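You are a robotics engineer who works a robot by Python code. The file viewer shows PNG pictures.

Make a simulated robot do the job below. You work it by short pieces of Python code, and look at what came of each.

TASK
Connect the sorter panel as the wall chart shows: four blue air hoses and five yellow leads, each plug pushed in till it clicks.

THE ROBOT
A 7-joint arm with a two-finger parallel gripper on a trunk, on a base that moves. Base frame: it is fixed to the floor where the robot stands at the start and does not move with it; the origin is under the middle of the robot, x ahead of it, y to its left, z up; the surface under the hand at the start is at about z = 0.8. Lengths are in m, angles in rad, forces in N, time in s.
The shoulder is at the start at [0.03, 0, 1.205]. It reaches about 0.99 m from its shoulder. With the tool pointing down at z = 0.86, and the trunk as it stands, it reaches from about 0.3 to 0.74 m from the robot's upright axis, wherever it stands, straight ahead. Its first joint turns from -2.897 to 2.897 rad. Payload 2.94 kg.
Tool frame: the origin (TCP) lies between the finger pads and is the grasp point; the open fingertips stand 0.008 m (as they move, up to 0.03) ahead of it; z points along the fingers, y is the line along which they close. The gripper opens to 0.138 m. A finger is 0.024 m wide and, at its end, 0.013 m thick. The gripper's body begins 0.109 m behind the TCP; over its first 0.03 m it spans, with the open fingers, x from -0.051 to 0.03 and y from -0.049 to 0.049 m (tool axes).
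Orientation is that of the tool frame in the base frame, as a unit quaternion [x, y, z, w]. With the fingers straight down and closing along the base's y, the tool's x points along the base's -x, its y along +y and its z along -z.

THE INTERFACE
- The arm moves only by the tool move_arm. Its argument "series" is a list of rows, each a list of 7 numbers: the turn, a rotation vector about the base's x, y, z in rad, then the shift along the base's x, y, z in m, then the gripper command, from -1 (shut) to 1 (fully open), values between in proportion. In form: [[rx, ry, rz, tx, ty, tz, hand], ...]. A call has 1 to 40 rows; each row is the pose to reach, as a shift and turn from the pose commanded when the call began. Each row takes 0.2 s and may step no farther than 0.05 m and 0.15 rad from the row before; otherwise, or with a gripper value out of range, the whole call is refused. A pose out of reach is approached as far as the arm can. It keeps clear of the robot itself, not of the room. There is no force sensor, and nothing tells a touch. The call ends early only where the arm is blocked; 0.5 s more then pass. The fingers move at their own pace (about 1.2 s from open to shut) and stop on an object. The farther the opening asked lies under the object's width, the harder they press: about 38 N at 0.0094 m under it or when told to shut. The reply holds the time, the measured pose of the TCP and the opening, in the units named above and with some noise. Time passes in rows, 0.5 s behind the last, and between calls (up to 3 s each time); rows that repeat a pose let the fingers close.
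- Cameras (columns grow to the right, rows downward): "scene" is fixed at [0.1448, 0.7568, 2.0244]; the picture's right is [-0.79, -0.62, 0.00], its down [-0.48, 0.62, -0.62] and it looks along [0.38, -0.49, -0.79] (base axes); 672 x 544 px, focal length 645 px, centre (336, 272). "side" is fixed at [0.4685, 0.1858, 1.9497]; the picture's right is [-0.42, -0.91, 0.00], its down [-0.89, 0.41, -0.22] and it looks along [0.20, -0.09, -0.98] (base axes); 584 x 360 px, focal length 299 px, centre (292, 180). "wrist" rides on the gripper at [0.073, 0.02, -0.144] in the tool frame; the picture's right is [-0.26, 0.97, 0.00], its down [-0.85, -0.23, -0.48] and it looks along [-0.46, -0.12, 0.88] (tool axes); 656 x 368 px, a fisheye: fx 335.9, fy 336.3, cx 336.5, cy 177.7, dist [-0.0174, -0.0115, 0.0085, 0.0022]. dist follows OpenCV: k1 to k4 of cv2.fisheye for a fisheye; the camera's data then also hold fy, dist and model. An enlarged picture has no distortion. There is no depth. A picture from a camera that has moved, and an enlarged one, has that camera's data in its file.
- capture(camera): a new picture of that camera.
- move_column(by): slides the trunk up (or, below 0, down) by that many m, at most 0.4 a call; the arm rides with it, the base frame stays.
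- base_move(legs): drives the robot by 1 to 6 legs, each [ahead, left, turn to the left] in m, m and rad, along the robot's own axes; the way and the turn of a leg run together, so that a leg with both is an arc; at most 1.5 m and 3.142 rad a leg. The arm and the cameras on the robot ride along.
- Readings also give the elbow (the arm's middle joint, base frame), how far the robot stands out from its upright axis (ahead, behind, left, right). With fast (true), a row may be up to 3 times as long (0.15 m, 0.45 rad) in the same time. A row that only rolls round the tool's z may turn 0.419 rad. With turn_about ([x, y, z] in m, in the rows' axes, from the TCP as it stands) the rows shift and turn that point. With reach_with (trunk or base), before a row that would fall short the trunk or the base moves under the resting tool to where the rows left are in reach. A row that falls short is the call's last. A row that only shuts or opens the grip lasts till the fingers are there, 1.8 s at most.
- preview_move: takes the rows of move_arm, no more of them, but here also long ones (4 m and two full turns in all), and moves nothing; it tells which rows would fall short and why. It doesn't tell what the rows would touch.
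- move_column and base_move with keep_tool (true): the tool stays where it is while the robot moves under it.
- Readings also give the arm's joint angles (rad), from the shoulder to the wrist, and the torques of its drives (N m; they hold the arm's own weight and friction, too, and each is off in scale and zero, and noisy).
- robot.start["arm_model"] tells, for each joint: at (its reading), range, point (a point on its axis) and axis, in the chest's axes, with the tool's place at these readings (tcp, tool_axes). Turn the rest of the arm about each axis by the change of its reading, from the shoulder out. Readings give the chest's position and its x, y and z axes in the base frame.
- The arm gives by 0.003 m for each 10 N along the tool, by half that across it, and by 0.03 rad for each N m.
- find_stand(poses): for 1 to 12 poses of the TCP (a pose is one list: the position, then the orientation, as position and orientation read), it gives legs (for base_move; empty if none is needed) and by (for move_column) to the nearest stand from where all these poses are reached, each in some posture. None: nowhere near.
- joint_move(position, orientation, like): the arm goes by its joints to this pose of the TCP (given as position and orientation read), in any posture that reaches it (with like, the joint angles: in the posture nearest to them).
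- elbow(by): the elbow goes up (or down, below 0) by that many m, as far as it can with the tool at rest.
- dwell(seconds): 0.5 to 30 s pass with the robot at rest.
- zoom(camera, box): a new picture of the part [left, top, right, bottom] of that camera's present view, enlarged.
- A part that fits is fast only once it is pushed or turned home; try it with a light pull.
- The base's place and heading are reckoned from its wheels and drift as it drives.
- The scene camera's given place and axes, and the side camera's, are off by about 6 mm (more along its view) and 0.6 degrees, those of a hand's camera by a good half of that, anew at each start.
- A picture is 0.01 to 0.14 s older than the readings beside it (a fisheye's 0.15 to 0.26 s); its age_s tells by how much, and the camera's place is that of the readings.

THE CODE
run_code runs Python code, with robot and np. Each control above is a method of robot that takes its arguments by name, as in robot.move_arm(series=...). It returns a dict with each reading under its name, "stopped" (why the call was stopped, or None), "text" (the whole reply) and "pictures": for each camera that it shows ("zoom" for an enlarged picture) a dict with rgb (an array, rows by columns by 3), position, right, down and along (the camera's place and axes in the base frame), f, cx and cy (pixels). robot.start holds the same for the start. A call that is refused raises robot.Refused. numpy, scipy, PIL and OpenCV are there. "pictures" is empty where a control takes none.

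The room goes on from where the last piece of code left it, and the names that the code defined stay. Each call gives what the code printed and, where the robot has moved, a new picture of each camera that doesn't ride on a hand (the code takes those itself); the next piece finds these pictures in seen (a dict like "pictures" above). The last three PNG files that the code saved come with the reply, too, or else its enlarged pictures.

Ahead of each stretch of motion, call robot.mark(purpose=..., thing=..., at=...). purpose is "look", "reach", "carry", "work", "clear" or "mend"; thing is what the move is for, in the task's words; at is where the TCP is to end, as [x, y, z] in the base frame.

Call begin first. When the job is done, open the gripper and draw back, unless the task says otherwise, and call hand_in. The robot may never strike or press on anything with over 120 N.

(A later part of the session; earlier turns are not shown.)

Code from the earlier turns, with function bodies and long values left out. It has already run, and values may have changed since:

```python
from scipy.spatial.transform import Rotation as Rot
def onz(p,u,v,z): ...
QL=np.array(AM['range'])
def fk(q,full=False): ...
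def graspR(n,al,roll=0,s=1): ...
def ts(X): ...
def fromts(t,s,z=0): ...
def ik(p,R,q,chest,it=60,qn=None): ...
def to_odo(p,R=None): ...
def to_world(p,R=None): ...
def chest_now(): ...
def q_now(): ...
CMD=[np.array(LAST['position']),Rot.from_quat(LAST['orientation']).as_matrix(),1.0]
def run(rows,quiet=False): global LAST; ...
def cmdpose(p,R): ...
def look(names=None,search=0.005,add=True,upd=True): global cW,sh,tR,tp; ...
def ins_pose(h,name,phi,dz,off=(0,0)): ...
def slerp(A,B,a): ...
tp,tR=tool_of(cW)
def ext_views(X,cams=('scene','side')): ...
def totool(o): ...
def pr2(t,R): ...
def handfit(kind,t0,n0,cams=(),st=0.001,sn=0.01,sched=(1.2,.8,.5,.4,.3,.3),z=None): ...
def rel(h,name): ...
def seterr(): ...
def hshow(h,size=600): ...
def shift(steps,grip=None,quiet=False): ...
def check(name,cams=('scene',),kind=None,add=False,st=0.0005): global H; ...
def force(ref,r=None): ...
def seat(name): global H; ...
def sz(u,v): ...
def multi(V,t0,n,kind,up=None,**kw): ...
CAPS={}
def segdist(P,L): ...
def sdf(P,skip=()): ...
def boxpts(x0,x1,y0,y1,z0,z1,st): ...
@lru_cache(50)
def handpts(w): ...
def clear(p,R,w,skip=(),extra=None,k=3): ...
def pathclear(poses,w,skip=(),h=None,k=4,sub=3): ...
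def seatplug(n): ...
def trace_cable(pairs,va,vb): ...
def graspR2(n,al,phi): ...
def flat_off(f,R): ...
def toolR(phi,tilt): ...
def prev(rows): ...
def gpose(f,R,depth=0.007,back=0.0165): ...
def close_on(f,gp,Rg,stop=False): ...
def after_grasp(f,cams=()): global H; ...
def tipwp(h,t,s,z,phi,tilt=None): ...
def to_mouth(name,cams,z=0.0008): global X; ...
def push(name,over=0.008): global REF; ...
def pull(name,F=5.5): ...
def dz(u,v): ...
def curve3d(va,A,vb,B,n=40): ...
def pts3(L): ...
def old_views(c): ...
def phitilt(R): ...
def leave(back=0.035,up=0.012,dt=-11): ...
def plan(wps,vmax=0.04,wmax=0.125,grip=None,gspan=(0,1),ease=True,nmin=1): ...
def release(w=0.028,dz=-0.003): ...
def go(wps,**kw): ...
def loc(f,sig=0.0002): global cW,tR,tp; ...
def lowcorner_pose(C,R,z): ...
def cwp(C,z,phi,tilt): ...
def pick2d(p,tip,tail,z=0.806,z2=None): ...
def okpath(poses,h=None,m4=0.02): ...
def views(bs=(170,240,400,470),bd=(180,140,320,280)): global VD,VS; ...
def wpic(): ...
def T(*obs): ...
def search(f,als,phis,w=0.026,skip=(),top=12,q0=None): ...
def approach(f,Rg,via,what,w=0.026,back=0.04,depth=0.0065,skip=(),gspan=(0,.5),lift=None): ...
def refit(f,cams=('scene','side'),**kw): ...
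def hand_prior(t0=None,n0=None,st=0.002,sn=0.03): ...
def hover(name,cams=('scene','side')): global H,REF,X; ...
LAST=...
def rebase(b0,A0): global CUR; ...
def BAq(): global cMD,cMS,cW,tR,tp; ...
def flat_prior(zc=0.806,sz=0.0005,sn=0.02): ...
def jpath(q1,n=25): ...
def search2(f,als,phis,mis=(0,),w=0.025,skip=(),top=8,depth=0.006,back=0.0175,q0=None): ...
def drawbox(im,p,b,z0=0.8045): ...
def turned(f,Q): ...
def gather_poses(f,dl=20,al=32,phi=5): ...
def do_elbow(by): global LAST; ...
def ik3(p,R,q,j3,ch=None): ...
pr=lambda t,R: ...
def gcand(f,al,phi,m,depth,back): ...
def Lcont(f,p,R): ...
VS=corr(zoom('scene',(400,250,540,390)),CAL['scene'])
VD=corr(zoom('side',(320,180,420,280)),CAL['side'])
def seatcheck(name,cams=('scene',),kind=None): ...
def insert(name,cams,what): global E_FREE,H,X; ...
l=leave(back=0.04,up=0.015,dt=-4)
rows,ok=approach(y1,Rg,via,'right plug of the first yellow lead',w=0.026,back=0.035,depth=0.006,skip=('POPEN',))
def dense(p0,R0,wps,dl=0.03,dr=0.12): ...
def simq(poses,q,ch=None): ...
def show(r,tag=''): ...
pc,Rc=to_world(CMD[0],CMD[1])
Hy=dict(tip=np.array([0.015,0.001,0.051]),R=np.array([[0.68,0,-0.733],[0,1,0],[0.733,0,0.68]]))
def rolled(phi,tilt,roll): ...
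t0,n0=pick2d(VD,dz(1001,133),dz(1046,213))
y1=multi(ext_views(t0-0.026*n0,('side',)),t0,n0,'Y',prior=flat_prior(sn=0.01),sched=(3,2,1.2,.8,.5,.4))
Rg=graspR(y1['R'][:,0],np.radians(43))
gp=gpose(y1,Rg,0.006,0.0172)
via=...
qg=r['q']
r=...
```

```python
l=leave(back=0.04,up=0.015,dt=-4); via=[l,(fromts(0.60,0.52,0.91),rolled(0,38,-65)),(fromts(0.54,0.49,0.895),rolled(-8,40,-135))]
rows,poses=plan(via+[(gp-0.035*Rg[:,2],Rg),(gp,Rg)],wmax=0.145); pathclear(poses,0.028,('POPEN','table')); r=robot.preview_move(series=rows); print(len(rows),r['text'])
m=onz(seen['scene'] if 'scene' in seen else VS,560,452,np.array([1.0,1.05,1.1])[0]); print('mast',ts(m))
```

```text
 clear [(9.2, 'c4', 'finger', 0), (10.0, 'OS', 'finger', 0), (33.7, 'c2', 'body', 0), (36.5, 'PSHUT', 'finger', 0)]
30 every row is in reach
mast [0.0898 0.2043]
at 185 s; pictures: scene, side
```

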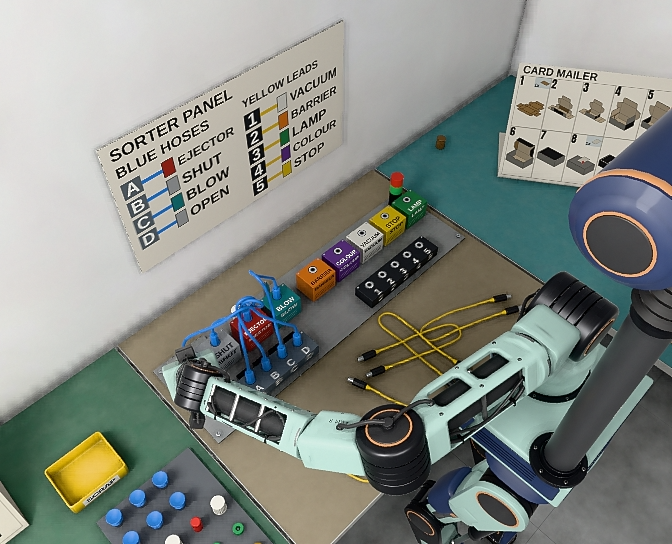

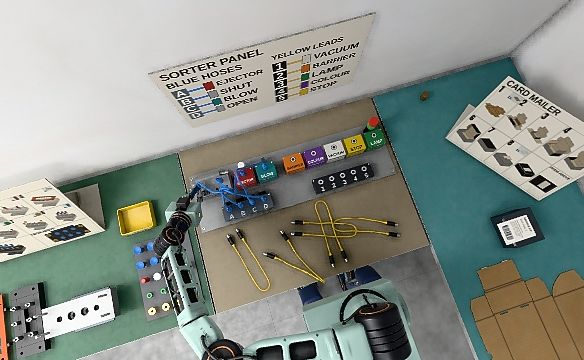

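```python
def elbow_of(q): ch=chest_now(); return ch[0]+ch[1]@fk(q,True)[2][3]
def selfmotion(q,p,R,dz):
    z0=elbow_of(q)[2]; ch=chest_now()
    for i in range(300):
        pp,RR,pts,axs=fk(q,True); J=np.r_[np.cross(axs,pp-pts).T,0.3*axs.T]; v=np.linalg.svd(J)[2][-1]
        g_=(elbow_of(q+1e-3*v)[2]-elbow_of(q)[2])/1e-3
        if abs(g_)<0.004 or (elbow_of(q)[2]-z0-dz)*np.sign(dz)>0: break
        q,e=ik(p,R,q+0.03*v*np.sign(g_*dz),ch,it=10)
    return q
q1=simq(dense(pc,Rc,[l]),q_now())['q']
for dz_ in (0.1,0.15,0.2,0.3):
    q2=selfmotion(q1,l[0],l[1],dz_); print(dz_,q2.round(2),elbow_of(q2)[2].round(3))
    r=simq(dense(l[0],l[1],via[1:]+[(gp-0.035*Rg[:,2],Rg),(gp,Rg)]),q2); show(r,' reach'); e=elbow_of(r['q']); print('  elbow',ts(e).round(2),e[2].round(2))
    wps=[tipwp(Hy,*w) for w in [(0.53,0.47,0.90,-185,-25),(0.52,0.40,1.02,-150,0),(0.53,0.25,1.07,-100,15),(0.57,0.08,1.07,-70,32)]]+[ins_pose(Hy,'n2',-70,0.0)]
    r=simq(dense(gp,Rg,wps),r['q']); show(r,' carry')
```

```text
0.1 [-1.3   1.1  -0.59  1.4  -0.23  0.61  1.57] 1.338
 reach q [-2.35  1.87 -1.13  2.23 -0.77 -0.65 -0.41] minm 0.19 J2 err 0.0 step 0.12 travel 8.9
  elbow [-0.02  0.36] 1.08
 carry q [-0.06  1.23 -0.91  1.87 -1.56 -1.59  0.24] minm 0.19 J2 err 0.0 step 0.23 travel 10.8
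0.15 [-0.96  1.01 -0.03  1.4  -0.94  0.79  1.99] 1.365
 reach q [-1.31  1.01 -0.13  2.23 -2.31  0.79  0.2 ] minm 0.25 J4 err 0.0 step 0.08 travel 5.7
  elbow [0.28 0.41] 1.37
 carry q [ 0.49  0.92 -0.2   1.87  1.12  1.02 -2.77] minm 0.23 J7 err 0.0 step 0.56 travel 14.7
0.2 [-0.96  1.01 -0.03  1.4  -0.94  0.79  1.99] 1.365
 reach q [-1.31  1.01 -0.13  2.23 -2.31  0.79  0.2 ] minm 0.25 J4 err 0.0 step 0.08 travel 5.7
  elbow [0.28 0.41] 1.37
 carry q [ 0.49  0.92 -0.2   1.87  1.12  1.02 -2.77] minm 0.23 J7 err 0.0 step 0.56 travel 14.7
0.3 [-0.96  1.01 -0.03  1.4  -0.94  0.79  1.99] 1.365
 reach q [-1.31  1.01 -0.13  2.23 -2.31  0.79  0.2 ] minm 0.25 J4 err 0.0 step 0.08 travel 5.7
  elbow [0.28 0.41] 1.37
 carry q [ 0.49  0.92 -0.2   1.87  1.12  1.02 -2.77] minm 0.23 J7 err 0.0 step 0.56 travel 14.7
at 185 s; pictures: none, as the robot has not moved
```

```python
release(0.028,dz=-0.002); l=leave(back=0.05,up=0.018,dt=-4); go([l]); do_elbow(0.2)
via=[(fromts(0.60,0.52,0.91),rolled(0,38,-65)),(fromts(0.54,0.49,0.895),rolled(-8,40,-135))]
rows,ok=approach(y1,Rg,via,'left plug of the first yellow lead',w=0.028,back=0.035,depth=0.006,skip=('POPEN',))
rows,poses=plan(via+[(gp-0.035*Rg[:,2],Rg)],wmax=0.143)
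if ok and prev(rows):
    run(rows); look(add=False); wpic(); g=loc(y1); hshow(g,600)
```

```text
t 187.0 rows 4 err mm [-0.6 -0.3  1.7] rot [-0.004 -0.01  -0.005] w 0.0285 J [-1.6   1.44 -1.2   1.41  0.8   0.74  0.93] tau [1.35, -18.04, -10.88, -0.75, -0.7, -0.49, 0.12] chest z 1.2021
elbow [0.3861, 0.3494, 1.3623] [-1.14  1.03 -0.28  1.41 -0.69  0.7   1.89] None err [0.  0.1 3.7]
 at grasp [(2.2, 'table', 'finger'), (46.1, 'plate', 'finger'), (58.3, 'MA', 'finger')] flat -6
 clear [(26.2, 'table', 'finger', 31), (26.6, 'OS', 'finger', 0), (37.1, 'c4', 'finger', 0), (46.5, 'c2', 'body', 0)]
 rows 33 end J [-1.5   1.06 -0.33  2.22 -2.37  0.66  0.4 ] margin [1.29 1.   2.24 0.26 0.49 1.33 1.16] err 0.0 max step 0.08
 preview: every row is in reach
t 194.8 rows 28 err mm [0.2 0.4 2.7] rot [ 0.002  0.006 -0.007] w 0.0285 J [-1.56  0.97 -0.32  2.31 -2.3   0.65  0.36] tau [1.05, -14.1, -3.86, 0.55, 0.3, 1.29, 0.05] chest z 1.2059
shot 72 
 pnp [0. 0. 0. 0. 0. 0.] cost 0.0 true-cmd [ 0.8 -0.2  0.7] [ 3.   3.1 -4.1]
 seen minus known [ 0.8 -3.5 -0.8] [0.68]
at 195 s; pictures: scene, side, w.png, sheet.png
```

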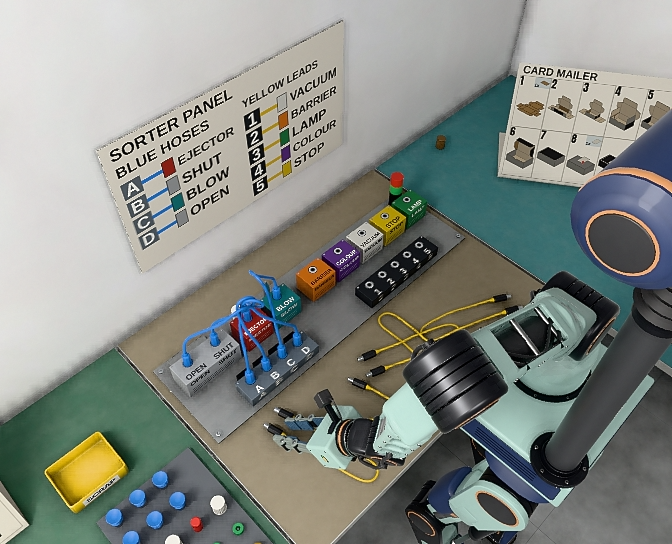

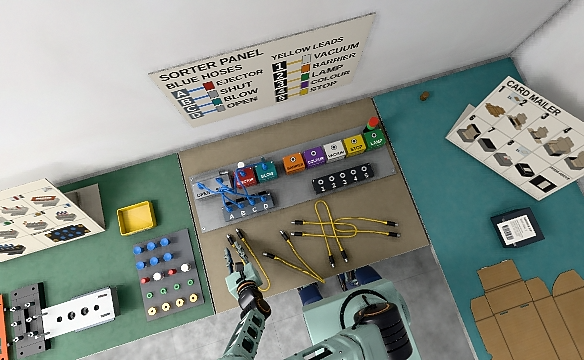

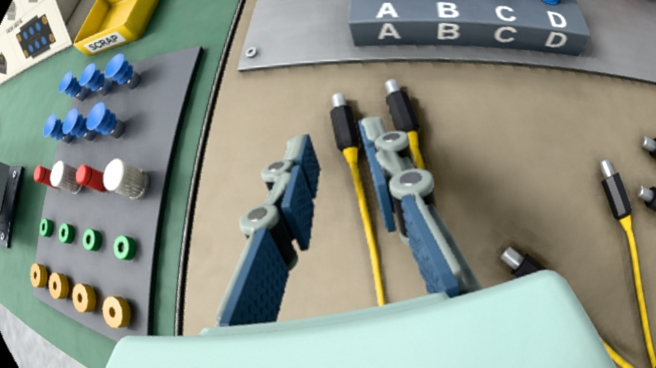

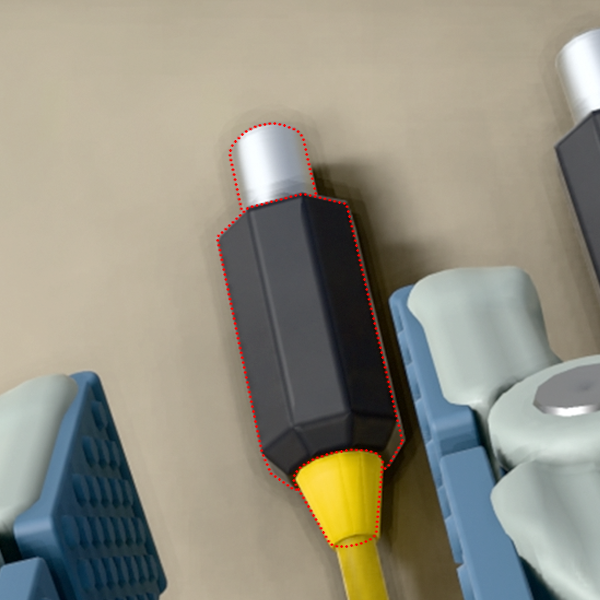

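```python
gp=gpose(g,Rg,0.006,0.0172); REF=LAST; close_on(g,gp,Rg); force(REF); H=after_grasp(g); hshow(H,500)
pc,Rc=to_world(CMD[0],CMD[1])
for nm,ws in [('a',[(0.545,0.46,0.87,-190,-35),(0.53,0.43,0.96,-160,-15),(0.53,0.37,1.04,-130,3),(0.54,0.24,1.07,-95,18),(0.57,0.08,1.07,-70,32)]),
              ('b',[(0.545,0.46,0.87,-200,-30),(0.53,0.43,0.96,-200,-8),(0.53,0.37,1.04,-160,8),(0.54,0.24,1.07,-110,20),(0.57,0.08,1.07,-70,32)]),
              ('c',[(0.545,0.46,0.85,-190,-25),(0.53,0.44,0.94,-170,-5),(0.53,0.37,1.04,-135,8),(0.54,0.24,1.07,-100,20),(0.57,0.08,1.07,-70,32)])]:
    wps=[tipwp(H,*w) for w in ws]
    rows,poses=plan(wps); r=simq(poses+dense(*poses[-1],[ins_pose(H,'n2',-70,0.0)]),q_now()); show(r,nm+' rows %d'%len(rows)); print(r['S'][:14:2,:7].round(2))
```

```text
t 196.6 rows 5 err mm [0.1 0.9 2. ] rot [ 0.008  0.004 -0.002] w 0.0153 J [-1.48  1.04 -0.31  2.24 -2.38  0.68  0.39] tau [1.08, -15.2, -4.29, 0.63, 0.35, 1.33, -0.07] chest z 1.2059
 force on hand t,s,z [ 0.4  0.3 -1.2]
shot 73 
 pnp [0. 0. 0. 0. 0. 0.] cost 0.0 true-cmd [-0.   2.8  1.3] [8.1 3.9 0.3]
 before closing: grip point [-5.4  4.4 29.7] n [0.68  0.004 0.734]
 expected tip [15.03  1.1  51.66] 42.8
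 hand: tip [15.14  1.22 50.68] alpha 42.5 ny 0.002 q [0.37] front gap 4.0 low depth 6.4
a rows 25 q [ 0.02  1.14 -0.79  1.87 -1.64 -1.46  0.24] minm 0.31 J4 err 0.0 step 0.35 travel 12.3
[[-1.48  1.04 -0.31  2.24 -2.38  0.68  0.39]
 [-1.51  0.85 -0.4   2.26 -2.28  0.39  0.22]
 [-1.89  0.9  -0.94  2.2  -1.95 -0.22  0.07]
 [-1.96  0.98 -1.21  2.11 -2.11 -0.62  0.36]
 [-1.91  0.96 -1.31  2.01 -2.21 -0.89  0.55]
 [-1.83  0.89 -1.38  1.98 -2.23 -1.06  0.65]
 [-1.75  0.83 -1.44  1.96 -2.25 -1.2   0.75]]
b rows 28 q [ 0.07  1.1  -0.71  1.87 -1.69 -1.39  0.25] minm 0.16 J5 err 0.0 step 0.26 travel 10.9
[[-1.48  1.04 -0.31  2.24 -2.38  0.68  0.39]
 [-1.41  0.85 -0.35  2.29 -2.51  0.46  0.3 ]
 [-1.39  0.6  -0.49  2.26 -2.59 -0.    0.14]
 [-1.43  0.49 -0.69  2.12 -2.68 -0.5   0.12]
 [-1.41  0.47 -0.77  2.02 -2.7  -0.75  0.23]
 [-1.39  0.45 -0.84  1.96 -2.68 -0.92  0.38]
 [-1.35  0.45 -0.89  1.91 -2.65 -1.07  0.52]]
c rows 25 q [ 0.05  1.11 -0.74  1.87 -1.67 -1.41  0.25] minm 0.33 J4 err 0.0 step 0.25 travel 10.8
[[-1.48  1.04 -0.31  2.24 -2.38  0.68  0.39]
 [-1.44  0.9  -0.35  2.23 -2.39  0.43  0.29]
 [-1.51  0.78 -0.57  2.16 -2.3  -0.04  0.16]
 [-1.63  0.77 -0.86  2.06 -2.33 -0.48  0.28]
 [-1.61  0.73 -0.98  1.96 -2.4  -0.8   0.44]
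 [-1.58  0.67 -1.07  1.94 -2.41 -0.96  0.58]
 [-1.55  0.61 -1.16  1.94 -2.41 -1.09  0.72]]
at 197 s; pictures: scene, side, sheet.png
```

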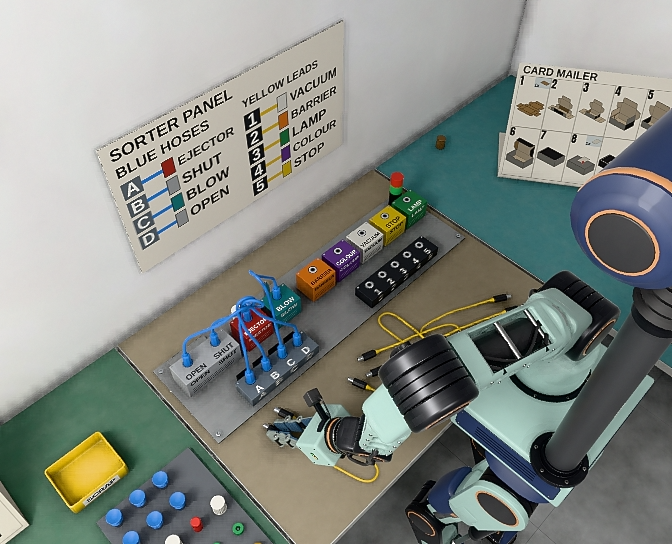

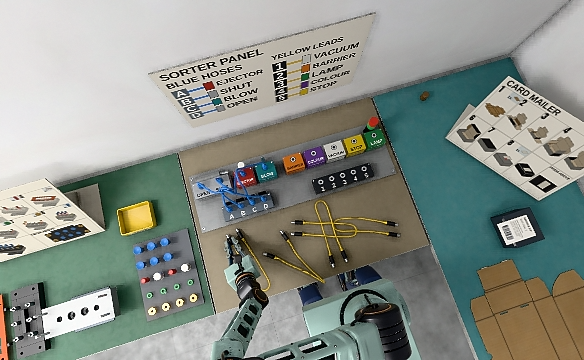

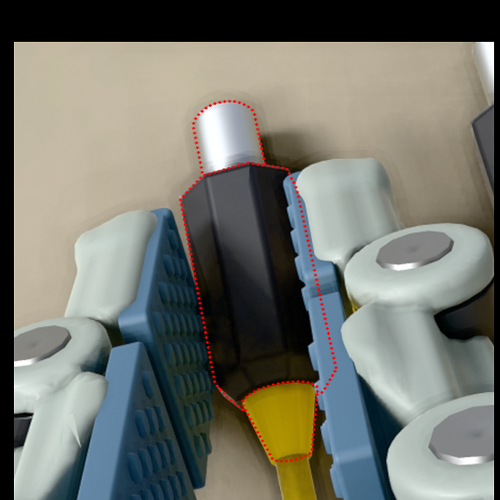

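```python
ws=[(0.545,0.46,0.855,-194,-26),(0.53,0.44,0.95,-180,-5),(0.525,0.37,1.05,-145,8),(0.535,0.23,1.08,-105,20),(0.59,0.04,1.075,-70,34)]
wps=[tipwp(H,*w) for w in ws]; rows,poses=plan(wps); ok=okpath(poses); pathclear(poses,0.016,('table',),H)
if ok and prev(rows):
    robot.mark(purpose='carry',thing='first yellow lead to socket 2',at=list(map(float,to_odo(wps[-1][0]))))
    run(rows); look(add=False); wpic(); views((290,120,510,380),(250,120,390,260))
```

```text
rows 26 end J [-0.41  0.5  -1.23  2.04 -2.15 -1.44  0.67] margin [1.29 1.06 1.16 0.32 0.34 0.57 2.12] err 0.0 max step 0.25
 clear [(34.5, 'plate', 'plug', 0), (48.6, 'MA', 'plug', 0), (83.1, 'c2', 'cam', 5), (85.9, 'PA', 'plug', 1)]
 preview: every row is in reach
t 202.2 rows 26 err mm [ 0.6 -0.5  3.6] rot [ 0.001 -0.005 -0.008] w 0.0162 J [-0.4   0.48 -1.21  2.04 -2.16 -1.43  0.69] tau [1.54, -8.95, -4.27, -5.79, 0.62, -0.81, 0.0] chest z 1.2056
shot 74 BARRIER(-0.2,-0.9) COLOUR(-0.0,-0.8) VACUUM(-0.1,-0.7)
 pnp [ 0.3  0.2  0.2 -0.6  0.4  0.2] cost 1.0 true-cmd [2.9 1.6 1.8] [ 1.2 -3.5 -5.6]
at 203 s; pictures: scene, side, w.png, views.png
```

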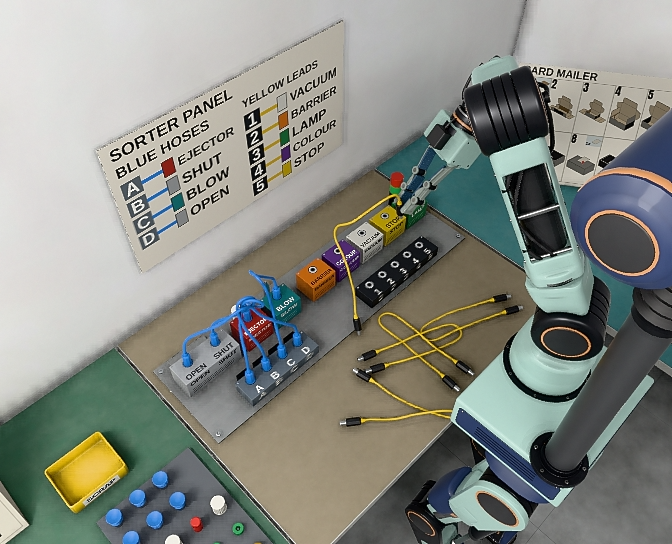

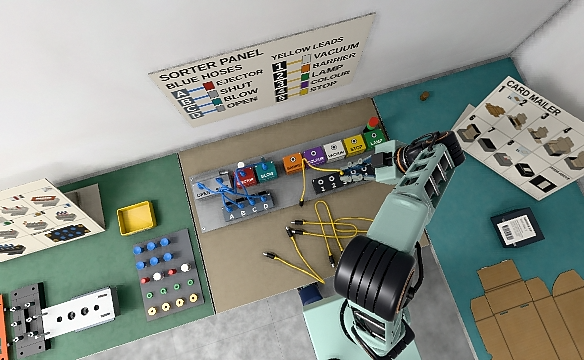

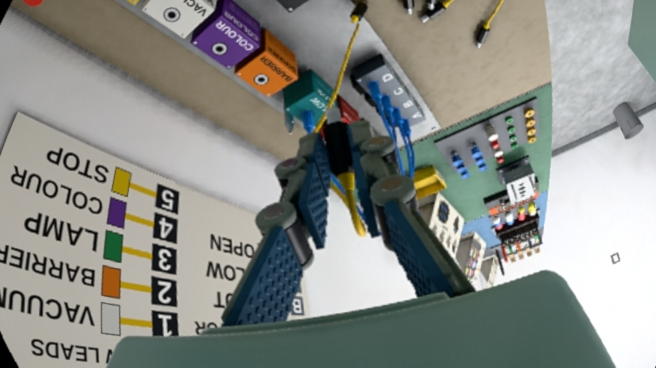

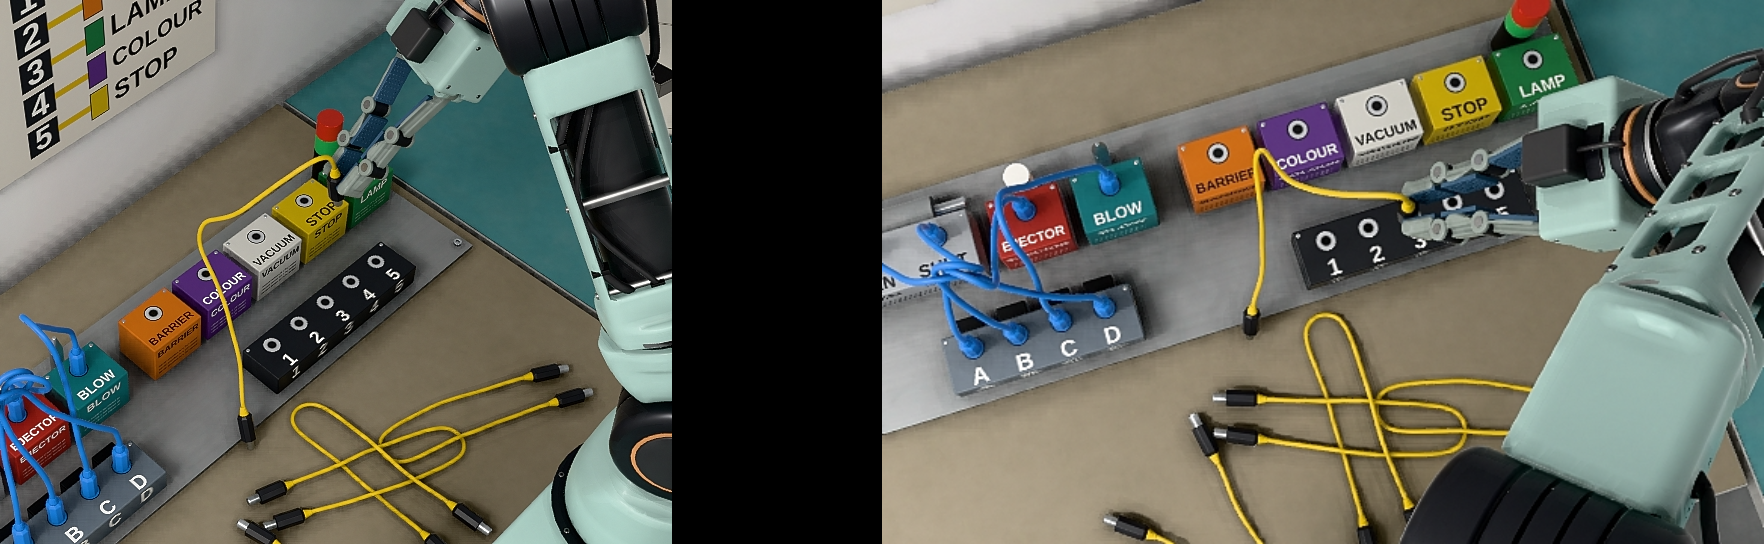

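```python
views((310,170,450,380),(270,130,380,250)); H=handfit('Y',H['tip'],H['R'][:,0],cams=('scene','side'),sched=(2,1.2,.8,.5,.4,.3)); hshow(H,500); print(np.degrees(np.arctan2(H['R'][1,2],H['R'][1,1])))
```

```text
hand: tip [15.54  1.02 50.92] alpha 43.9 ny -0.003 q [0.36, 0.4, 0.1] front gap 4.2 low depth 5.7
5.725816669650623
at 203 s; pictures: views.png, sheet.png
```

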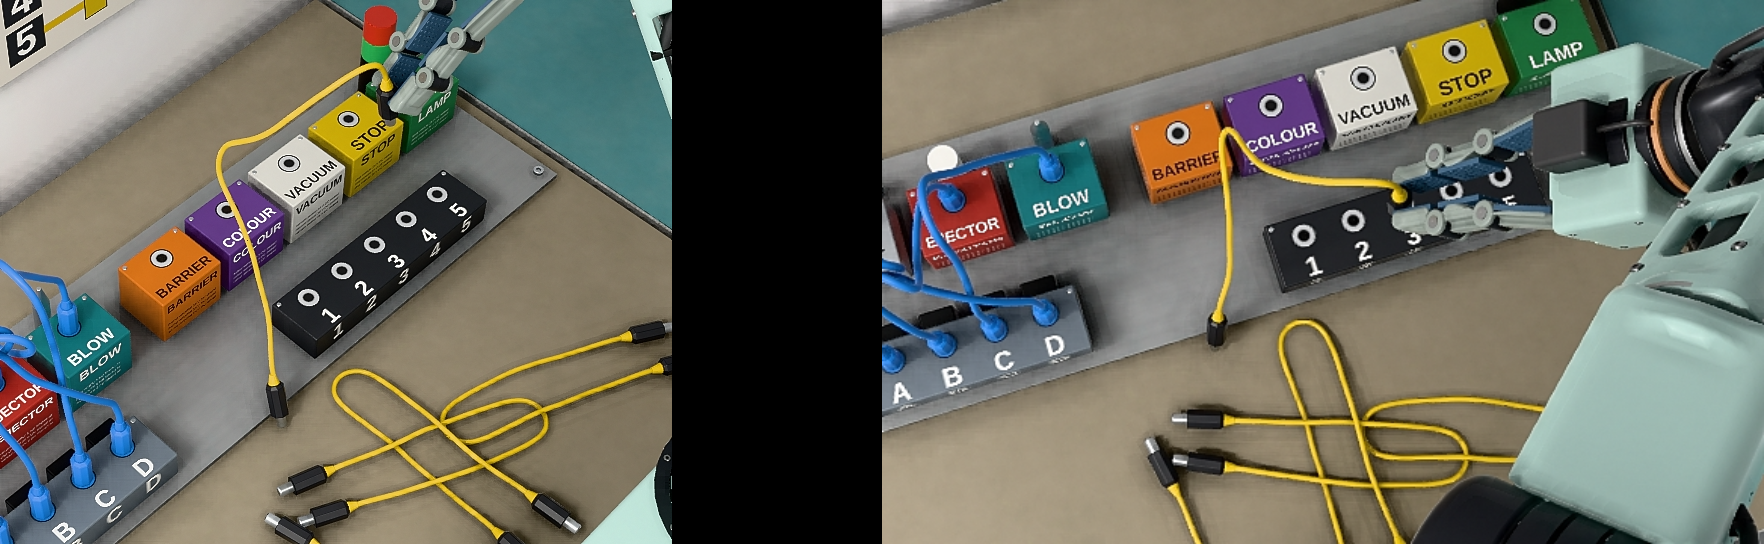

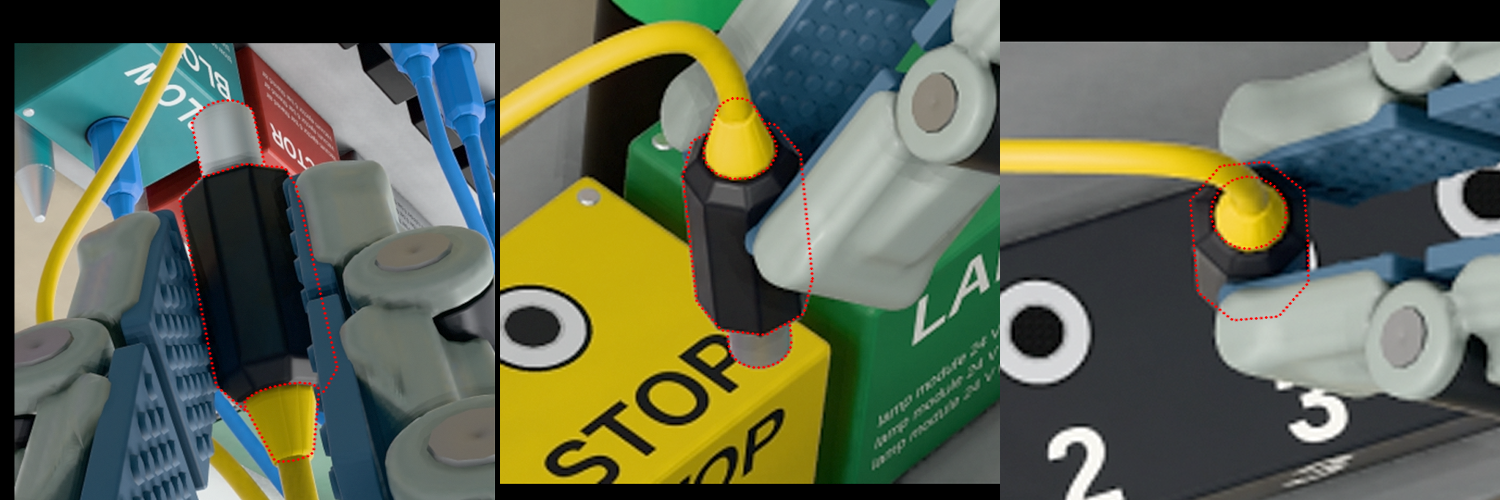

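```python
tl=T((VS,(274,376)),(VD,dz(1219,310))); tt=T((VS,(282,426)),(VD,dz(1214,350)))
for a,b in [((370,67),(1380,185)),((290,108),(1300,178)),((222,150),(1228,130)),((245,240),(1228,210))]: T((VS,a),(VD,dz(*b)))
print(ts(tp+tR@H['tip']),(tp+tR@H['tip'])[2])
```

```text
pt [0.598  0.1579] 0.8417 [0.0007 0.0007]
  pt [0.573  0.1701] 0.8034 [0.0006 0.0006]
  pt [0.5997 0.0651] 1.1483 [0.0006 0.0006]
  pt [0.6315 0.1075] 1.1103 [0.0064 0.0064]
  pt [0.6919 0.1283] 1.0333 [0.0003 0.0003]
  pt [0.6525 0.1388] 0.9622 [0.0011 0.0011]
[0.593  0.0418] 1.0764555066506876
at 203 s; pictures: none, as the robot has not moved
```

```python
wps=[tipwp(H,0.60,0.03,0.96,-70),cmdpose(*ins_pose(H,'n2',-70,0.035)),cmdpose(*ins_pose(H,'n2',-70,0.009))]
rows,poses=plan(wps,vmax=0.035); ok=okpath(poses,H); pathclear(poses,0.016,(),H)
if ok:
    robot.mark(purpose='carry',thing='first yellow lead to socket 2',at=list(map(float,to_odo(wps[-1][0]))))
    run(rows); hover('n2'); views((290,200,450,380),(265,125,375,245))
```

```text
rows 10 end J [ 0.08  1.1  -0.73  1.86 -1.7  -1.43  0.25] margin [2.52 0.96 1.4  0.5  0.74 0.52 2.37] err 0.0 max step 0.1
 tip [(591, 39, 1060), (596, 34, 1002), (608, 29, 939), (631, 25, 878), (636, 24, 844)]
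 clear [(7.6, 'MB', 'plug', 9), (37.5, 'plate', 'plug', 9), (43.7, 'table', 'plug', 9), (53.5, 'VACUUM', 'finger', 9)]
t 205.0 rows 10 err mm [-0.3 -0.4  2.4] rot [ 0.009 -0.004 -0.001] w 0.0162 J [ 0.08  1.1  -0.74  1.86 -1.69 -1.45  0.25] tau [0.74, -16.52, -4.8, -1.08, 0.28, -0.95, -0.04] chest z 1.2058
shot 75 COLOUR(0.8,-0.7) VACUUM(1.0,-0.6) STOP(1.1,-0.9) n2(0.6,-0.6) n3(0.7,-0.6) n4(0.6,-0.6)
 pnp [ 0.5 -0.4  0.6 -1.1  1.5 -0. ] cost 3.8 true-cmd [1.3 1.9 2.2] [ 8.8 -4.4 -1.4]
 hand: tip [15.64  0.95 50.78] alpha 44.3 ny -0.007 q [0.4, 0.38, 0.24] front gap 4.0 low depth 5.6
 tip-socket t,s [-1.69  0.31] z 9.61 axis [ 0.001 -0.001]
at 205 s; pictures: scene, side, w.png, sheet.png, views.png
```

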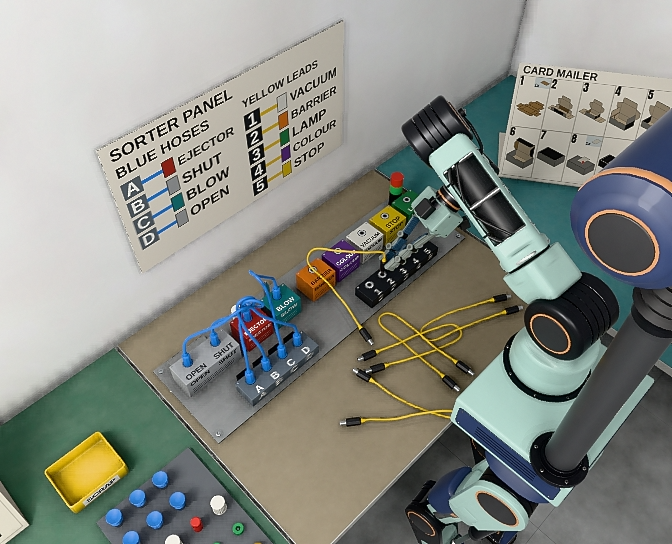

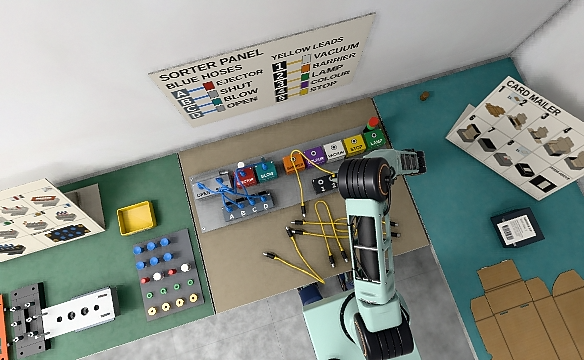

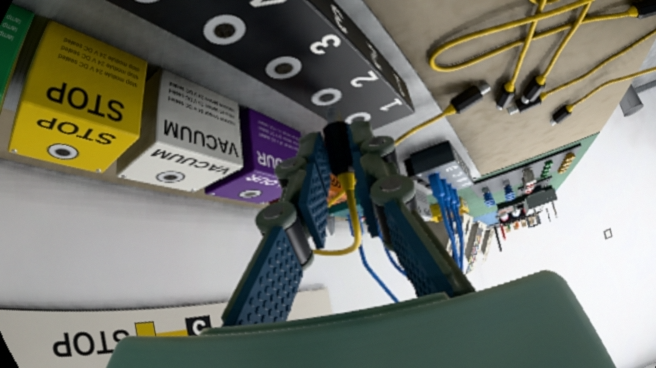

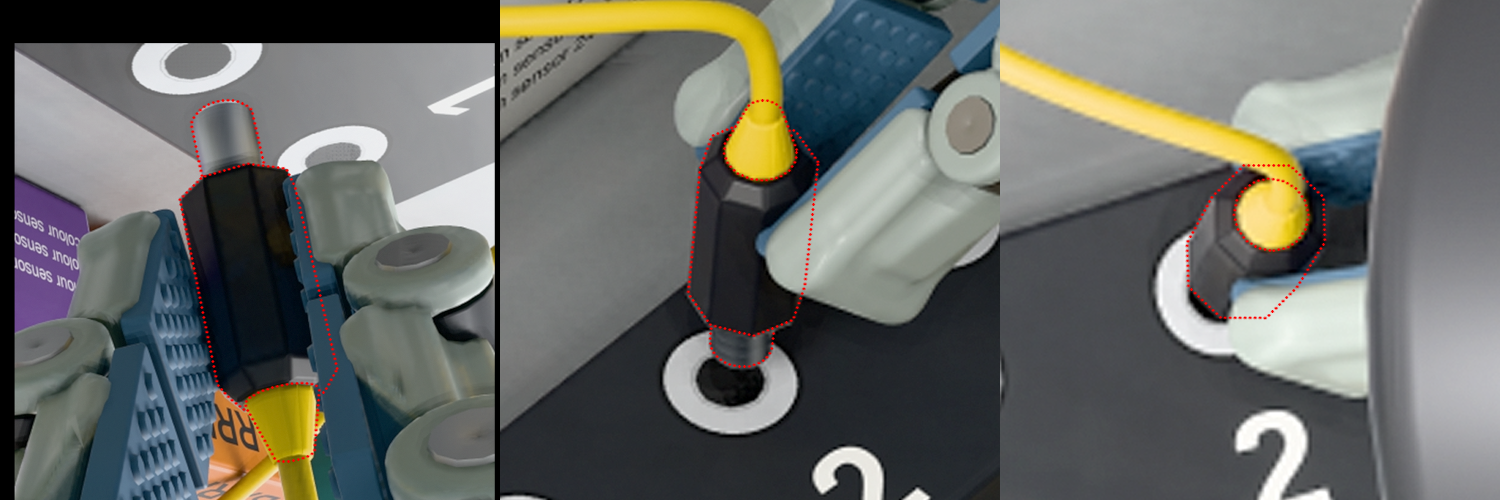

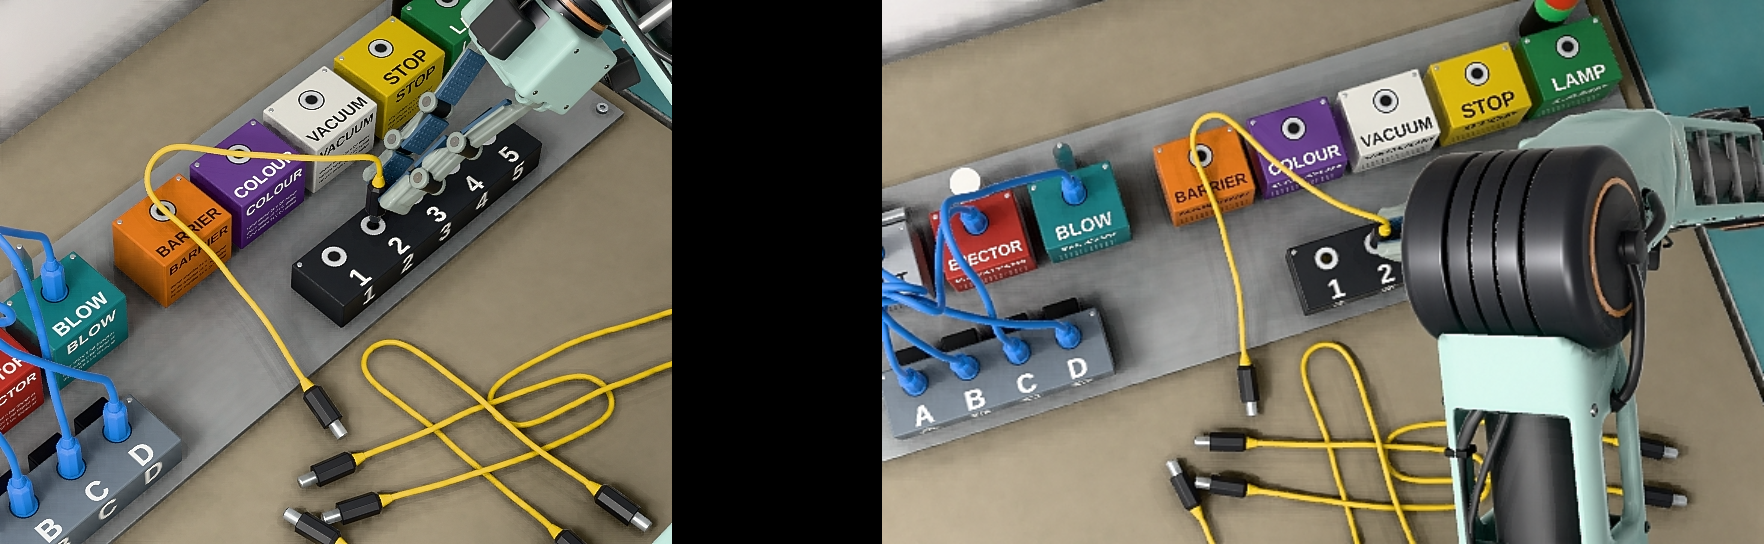

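```python
done=insert('n2',('scene','side'),'yellow lead')
```

```text
t 205.9 rows 2 err mm [1.3 0.9 2.9] rot [ 0.009 -0.002 -0.   ] w 0.0162 J [ 0.09  1.12 -0.73  1.85 -1.68 -1.44  0.25] tau [0.78, -17.77, -6.13, -1.37, 0.33, -1.02, -0.09] chest z 1.2058
shot 76 COLOUR(0.9,-0.4) VACUUM(1.1,-0.3) STOP(1.2,-0.4) n3(0.9,-0.5) n4(0.9,-0.4)
 pnp [ 0.8 -0.3  0.  -0.4  0.6  0.6] cost 2.3 true-cmd [1.7 1.7 1.3] [ 8.  -5.1 -2.7]
 hand: tip [15.77  0.95 50.87] alpha 44.5 ny -0.009 q [0.27, 0.39, 0.23] front gap 4.2 low depth 5.6
 tip-socket t,s [ 0.45 -0.28] z -0.33 axis [ 0.004 -0.004]
t 207.4 rows 7 err mm [-0.1 -1.2  9.8] rot [ 0.022 -0.014 -0.001] w 0.0162 J [ 0.11  1.16 -0.7   1.82 -1.67 -1.44  0.23] tau [1.06, -8.7, -3.92, -0.44, -0.23, 2.81, -0.09] chest z 1.2042
 force on hand t,s,z [-1.9 -1.9 20.5]
shot 77 VACUUM(1.3,0.1) STOP(1.2,-0.5) n3(0.5,-0.3) n4(0.4,-0.5) n5(0.4,-0.6)
 pnp [ 0.3 -0.1  0.6  0.5  0.9  0.6] cost 2.6 true-cmd [1.3 1.2 8.6] [ 21.4 -16.   -0.2]
 tip-socket t,s [0.05 0.17] z -13.44 axis [0.013 0.01 ]
t 208.4 rows 2 err mm [ 1.  -0.6 -0.8] rot [ 0.006 -0.003 -0.003] w 0.0162 J [ 0.1   1.15 -0.71  1.84 -1.67 -1.43  0.24] tau [1.4, -19.16, -6.8, -1.6, 0.19, -1.81, 0.07] chest z 1.2051
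 force on hand t,s,z [ 1.3  0.8 -4.7]
shot 78 VACUUM(-1.4,-1.8) STOP(-1.9,-2.0) n3(-1.1,-1.8) n4(-1.3,-1.8) n5(-1.3,-1.8)
 pnp [ 0.   0.9  2.   1.4 -0.4 -1.2] cost 8.4 true-cmd [ 1.8  1.9 -1.9] [ 3.  -1.3 -2.6]
 tip-socket t,s [-0.04  0.04] z -13.37 axis [ 0.001 -0.01 ]
SEATED
at 209 s; pictures: scene, side, sheet.png
```

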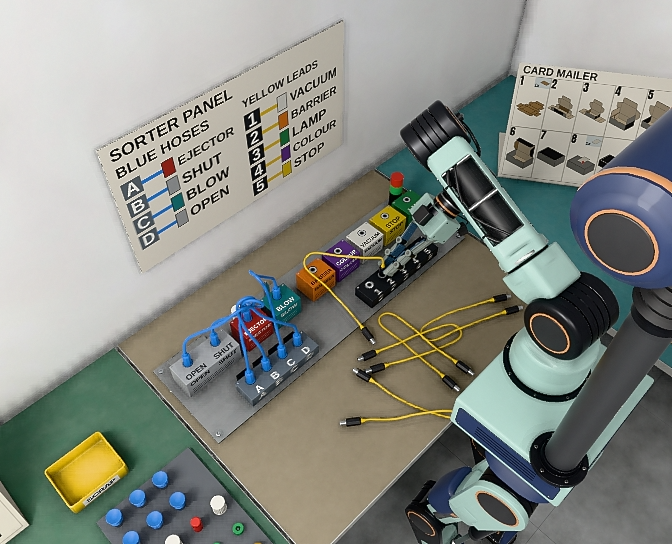

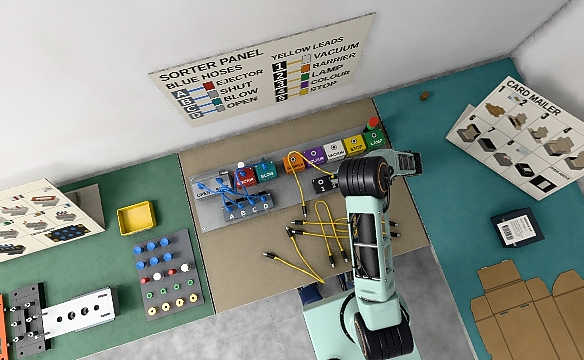

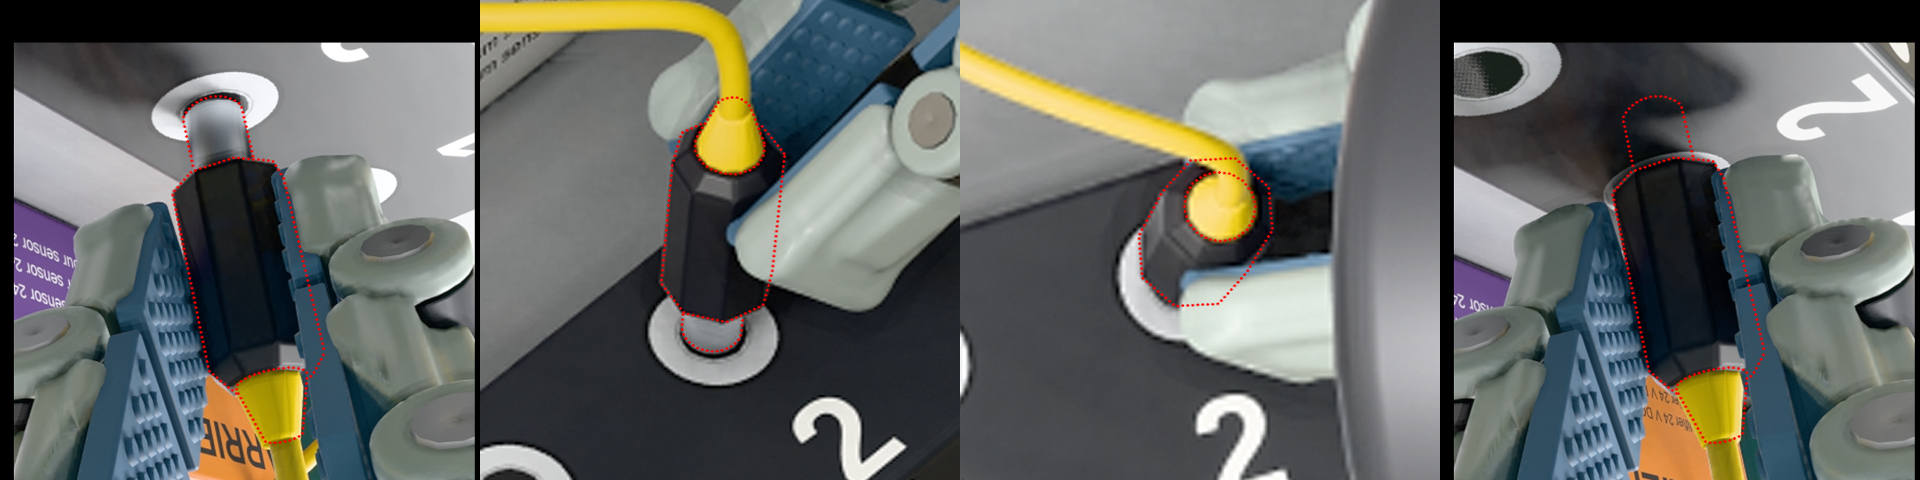

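```python
seatplug('n2'); views((290,200,450,380),(265,125,375,245))
```

```text
at 209 s; pictures: views.png
```

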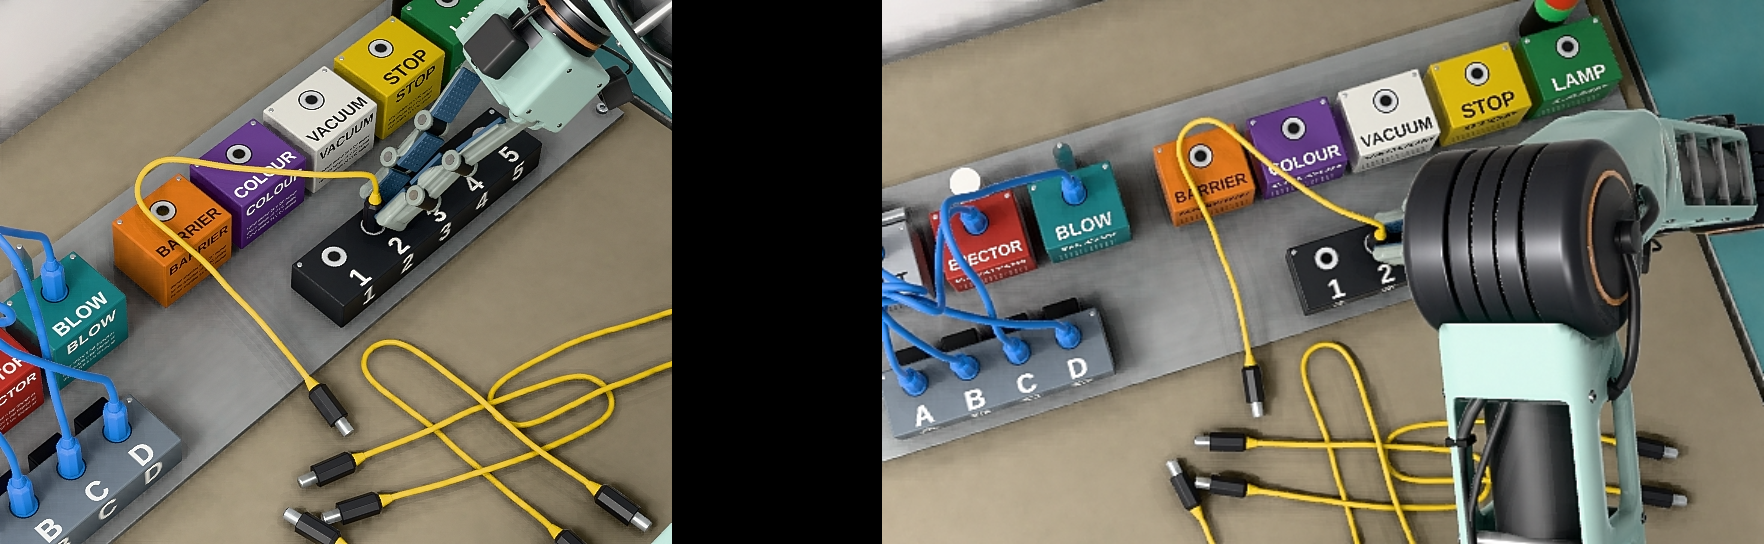

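```python
def fitloose(sv,dv,kind='Y',cams=('scene','side')):
    tl=T((VS,sv[1]),(VD,dz(*dv[1]))); tt=T((VS,sv[0]),(VD,dz(*dv[0]))); n=(tt-tl)/np.linalg.norm(tt-tl); print(' len',round(np.linalg.norm(tt-tl)*1000,1))
    f=multi(ext_views(tl+0.026*n,cams),tt,n,kind,sched=(3,2,1.2,.8,.5,.4)); hshow(f,500); return f
y2=fitloose([(349,431),(306,378)],[(1258,416),(1250,356)])
d1=curve3d(VS,[(376,195),(370,177),(330,174),(260,172),(200,162),(160,160),(140,180),(150,215),(200,258),(255,315),(306,378)],VD,[dz(*p) for p in [(1381,228),(1372,220),(1335,203),(1285,175),(1245,138),(1212,120),(1184,135),(1183,170),(1205,215),(1235,285),(1250,356)]]); pts3(d1); CAPS['d1']=(d1[:-2],0.0025)
for al in (40,44,48):
    Rg=graspR(y2['R'][:,0],np.radians(al)); gp=gpose(y2,Rg,0.006,0.0172); print(al,np.round(phitilt(Rg)[:2]),'flat',round(flat_off(y2,Rg)),clear(gp,Rg,0.026,k=4))
Rg=graspR(y2['R'][:,0],np.radians(44)); gp=gpose(y2,Rg,0.006,0.0172); pc,Rc=to_world(CMD[0],CMD[1]); l=leave(back=0.035,up=0.015,dt=-8)
via=[l,(fromts(0.555,0.04,0.915),toolR(-40,10)),(fromts(0.57,0.14,0.90),toolR(0,-20))]
rows,poses=plan(via+[(gp-0.035*Rg[:,2],Rg)]); r=simq(poses+[(gp,Rg)],q_now()); show(r); print(r['S'][::2,:7].round(2)); pathclear(poses,0.028,('Pn2',))
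for pe in (-20,0,15):
    r2=simq(dense(gp,Rg,[tipwp(Hy,0.60,0.18,0.86,10,-10),tipwp(Hy,0.69,0.16,0.89,pe,28),ins_pose(Hy,'BARRIER',pe,0)]),r['q']); show(r2,str(pe)); print(clear(*ins_pose(Hy,'BARRIER',pe,-0.013),0.026,('d1',)))
```

```text
pt [0.5824 0.1566] 0.8168 [0.0016 0.0016]
  pt [0.532  0.1644] 0.8092 [0.0004 0.0004]
 len 51.5
 plug tip t,s [0.5322 0.1631] z 0.8028 n t,s [-0.957  0.13 ] nz -0.26 q [0.53, 0.33]
[(642, 26, 875), (650, 38, 895), (669, 60, 900), (685, 76, 901), (708, 93, 897), (731, 104, 894), (757, 121, 890), (764, 142, 897), (757, 159, 878), (736, 165, 871), (708, 162, 865), (685, 157, 855), (662, 152, 837), (640, 150, 826), (611, 151, 816), (586, 155, 814)]
40 [  8. -35.] flat -22 [(7.6, 'table', 'finger'), (18.7, 'plate', 'finger'), (25.3, 'd1', 'box'), (27.5, 'MB', 'knuckle')]
44 [  8. -31.] flat -22 [(7.9, 'table', 'finger'), (18.4, 'plate', 'finger'), (28.5, 'MB', 'knuckle'), (31.7, 'd1', 'box')]
48 [  8. -27.] flat -22 [(8.2, 'table', 'finger'), (18.1, 'plate', 'finger'), (29.6, 'MB', 'knuckle'), (39.6, 'd1', 'box')]
 q [-0.72  1.35 -0.97  1.65 -2.1  -1.42  2.61] minm 0.23 J4 err 0.0 step 0.24 travel 8.1
[[ 0.1   1.15 -0.71  1.84 -1.67 -1.43  0.24]
 [ 0.02  1.07 -0.81  1.91 -1.72 -1.34  0.28]
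 [-0.17  0.97 -0.89  2.1  -1.68 -1.17  0.42]
 [-0.4   0.89 -0.98  2.26 -1.65 -0.99  0.64]
 [-0.63  0.85 -1.05  2.33 -1.71 -0.85  0.99]
 [-0.77  0.93 -1.08  2.25 -1.87 -0.88  1.47]
 [-0.85  1.03 -1.1   2.13 -2.   -1.01  1.89]
 [-0.87  1.12 -1.1   1.98 -2.09 -1.17  2.24]
 [-0.79  1.24 -1.06  1.77 -2.13 -1.36  2.51]
 [-0.71  1.31 -1.01  1.62 -2.14 -1.48  2.63]
 [-0.72  1.35 -0.97  1.65 -2.1  -1.42  2.61]]
 clear [(8.4, 'MB', 'finger', 0), (13.5, 'd1', 'finger', 0), (31.9, 'plate', 'finger', 18), (38.0, 'table', 'finger', 18)]
-20 q [-0.74  1.11 -0.94  2.24 -0.74 -1.09  0.94] minm 0.3 J4 err 0.0 step 0.24 travel 6.1
[(5.0, 'BARRIER', 'finger'), (19.0, 'COLOUR', 'finger'), (52.8, 'BL', 'finger')]
0 q [-1.07  1.26 -1.07  2.28 -0.57 -0.88  1.43] minm 0.28 J4 err 0.0 step 0.23 travel 5.6
[(5.0, 'BARRIER', 'finger'), (21.4, 'COLOUR', 'finger'), (49.0, 'BL', 'finger')]
15 q [-1.25  1.37 -1.15  2.22 -0.69 -0.65  1.93] minm 0.32 J4 err 0.0 step 0.23 travel 5.0
[(5.0, 'BARRIER', 'finger'), (25.2, 'COLOUR', 'finger'), (43.6, 'BL', 'knuckle')]
at 209 s; pictures: sheet.png
```

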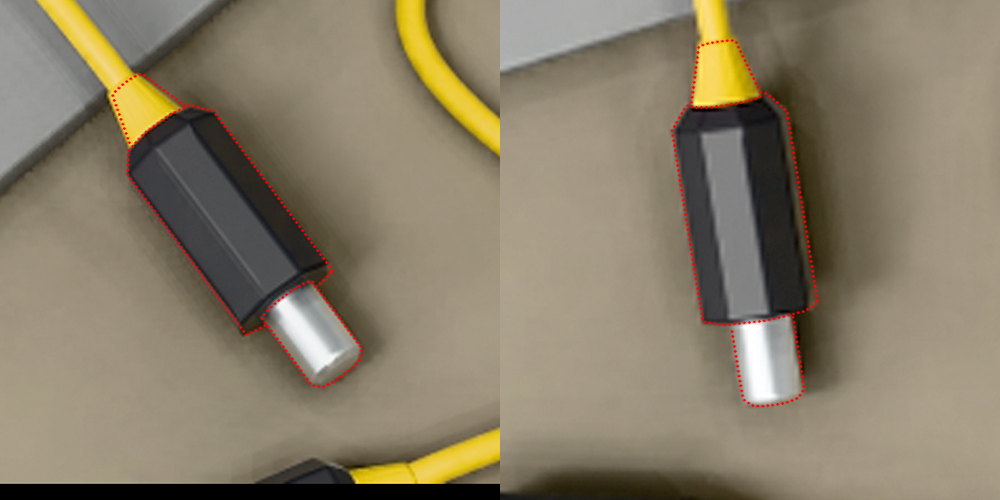

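```python
def armclear(S,ch=None):
    ch=ch or chest_now(); best=(9,None,None)
    for i,q in enumerate(S[:,:7]):
        pts=fk(q,True)[2]; P=ch[0]+pts@ch[1].T; seg=np.r_[np.linspace(P[1],P[3],8),np.linspace(P[3],P[5],10)]
        o=sdf(seg,())
        for n,d in o.items():
            if d.min()-0.065<best[0]: best=(round(float(d.min()-0.065),3),n,i)
    e=elbow_of(S[-1,:7]); print(' arm clear',best,'elbow',ts(e).round(2),e[2].round(2))
Rg=graspR(y2['R'][:,0],np.radians(44),roll=np.radians(-14)); gp=gpose(y2,Rg,0.006,0.0172); print(round(flat_off(y2,Rg)),clear(gp,Rg,0.026,k=4))
rows,poses=plan(via+[(gp-0.035*Rg[:,2],Rg)]); r=simq(poses+[(gp,Rg)],q_now()); show(r); armclear(r['S'])
for pe in (-20,-5):
    r2=simq(dense(gp,Rg,[tipwp(Hy,0.60,0.18,0.86,0,-10),tipwp(Hy,0.69,0.16,0.89,pe,28),ins_pose(Hy,'BARRIER',pe,0)]),r['q']); show(r2,str(pe)); armclear(r2['S'])
```

```text
9 [(2.2, 'table', 'finger'), (17.7, 'd1', 'box'), (19.8, 'plate', 'finger'), (23.6, 'MB', 'knuckle')]
 q [-0.59  1.31 -0.9   1.67 -2.06 -1.43  2.36] minm 0.24 J4 err 0.0 step 0.25 travel 8.0
 arm clear (0.098, 'd1', 20) elbow [0.5  0.28] 1.28
-20 q [-0.72  1.08 -0.91  2.24 -0.74 -1.07  0.92] minm 0.3 J4 err 0.0 step 0.23 travel 6.3
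 arm clear (0.098, 'd1', 0) elbow [0.46 0.3 ] 1.36
-5 q [-0.97  1.19 -1.02  2.28 -0.57 -0.93  1.25] minm 0.28 J4 err 0.0 step 0.24 travel 6.0
 arm clear (0.098, 'd1', 0) elbow [0.41 0.37] 1.32
at 209 s; pictures: none, as the robot has not moved
```

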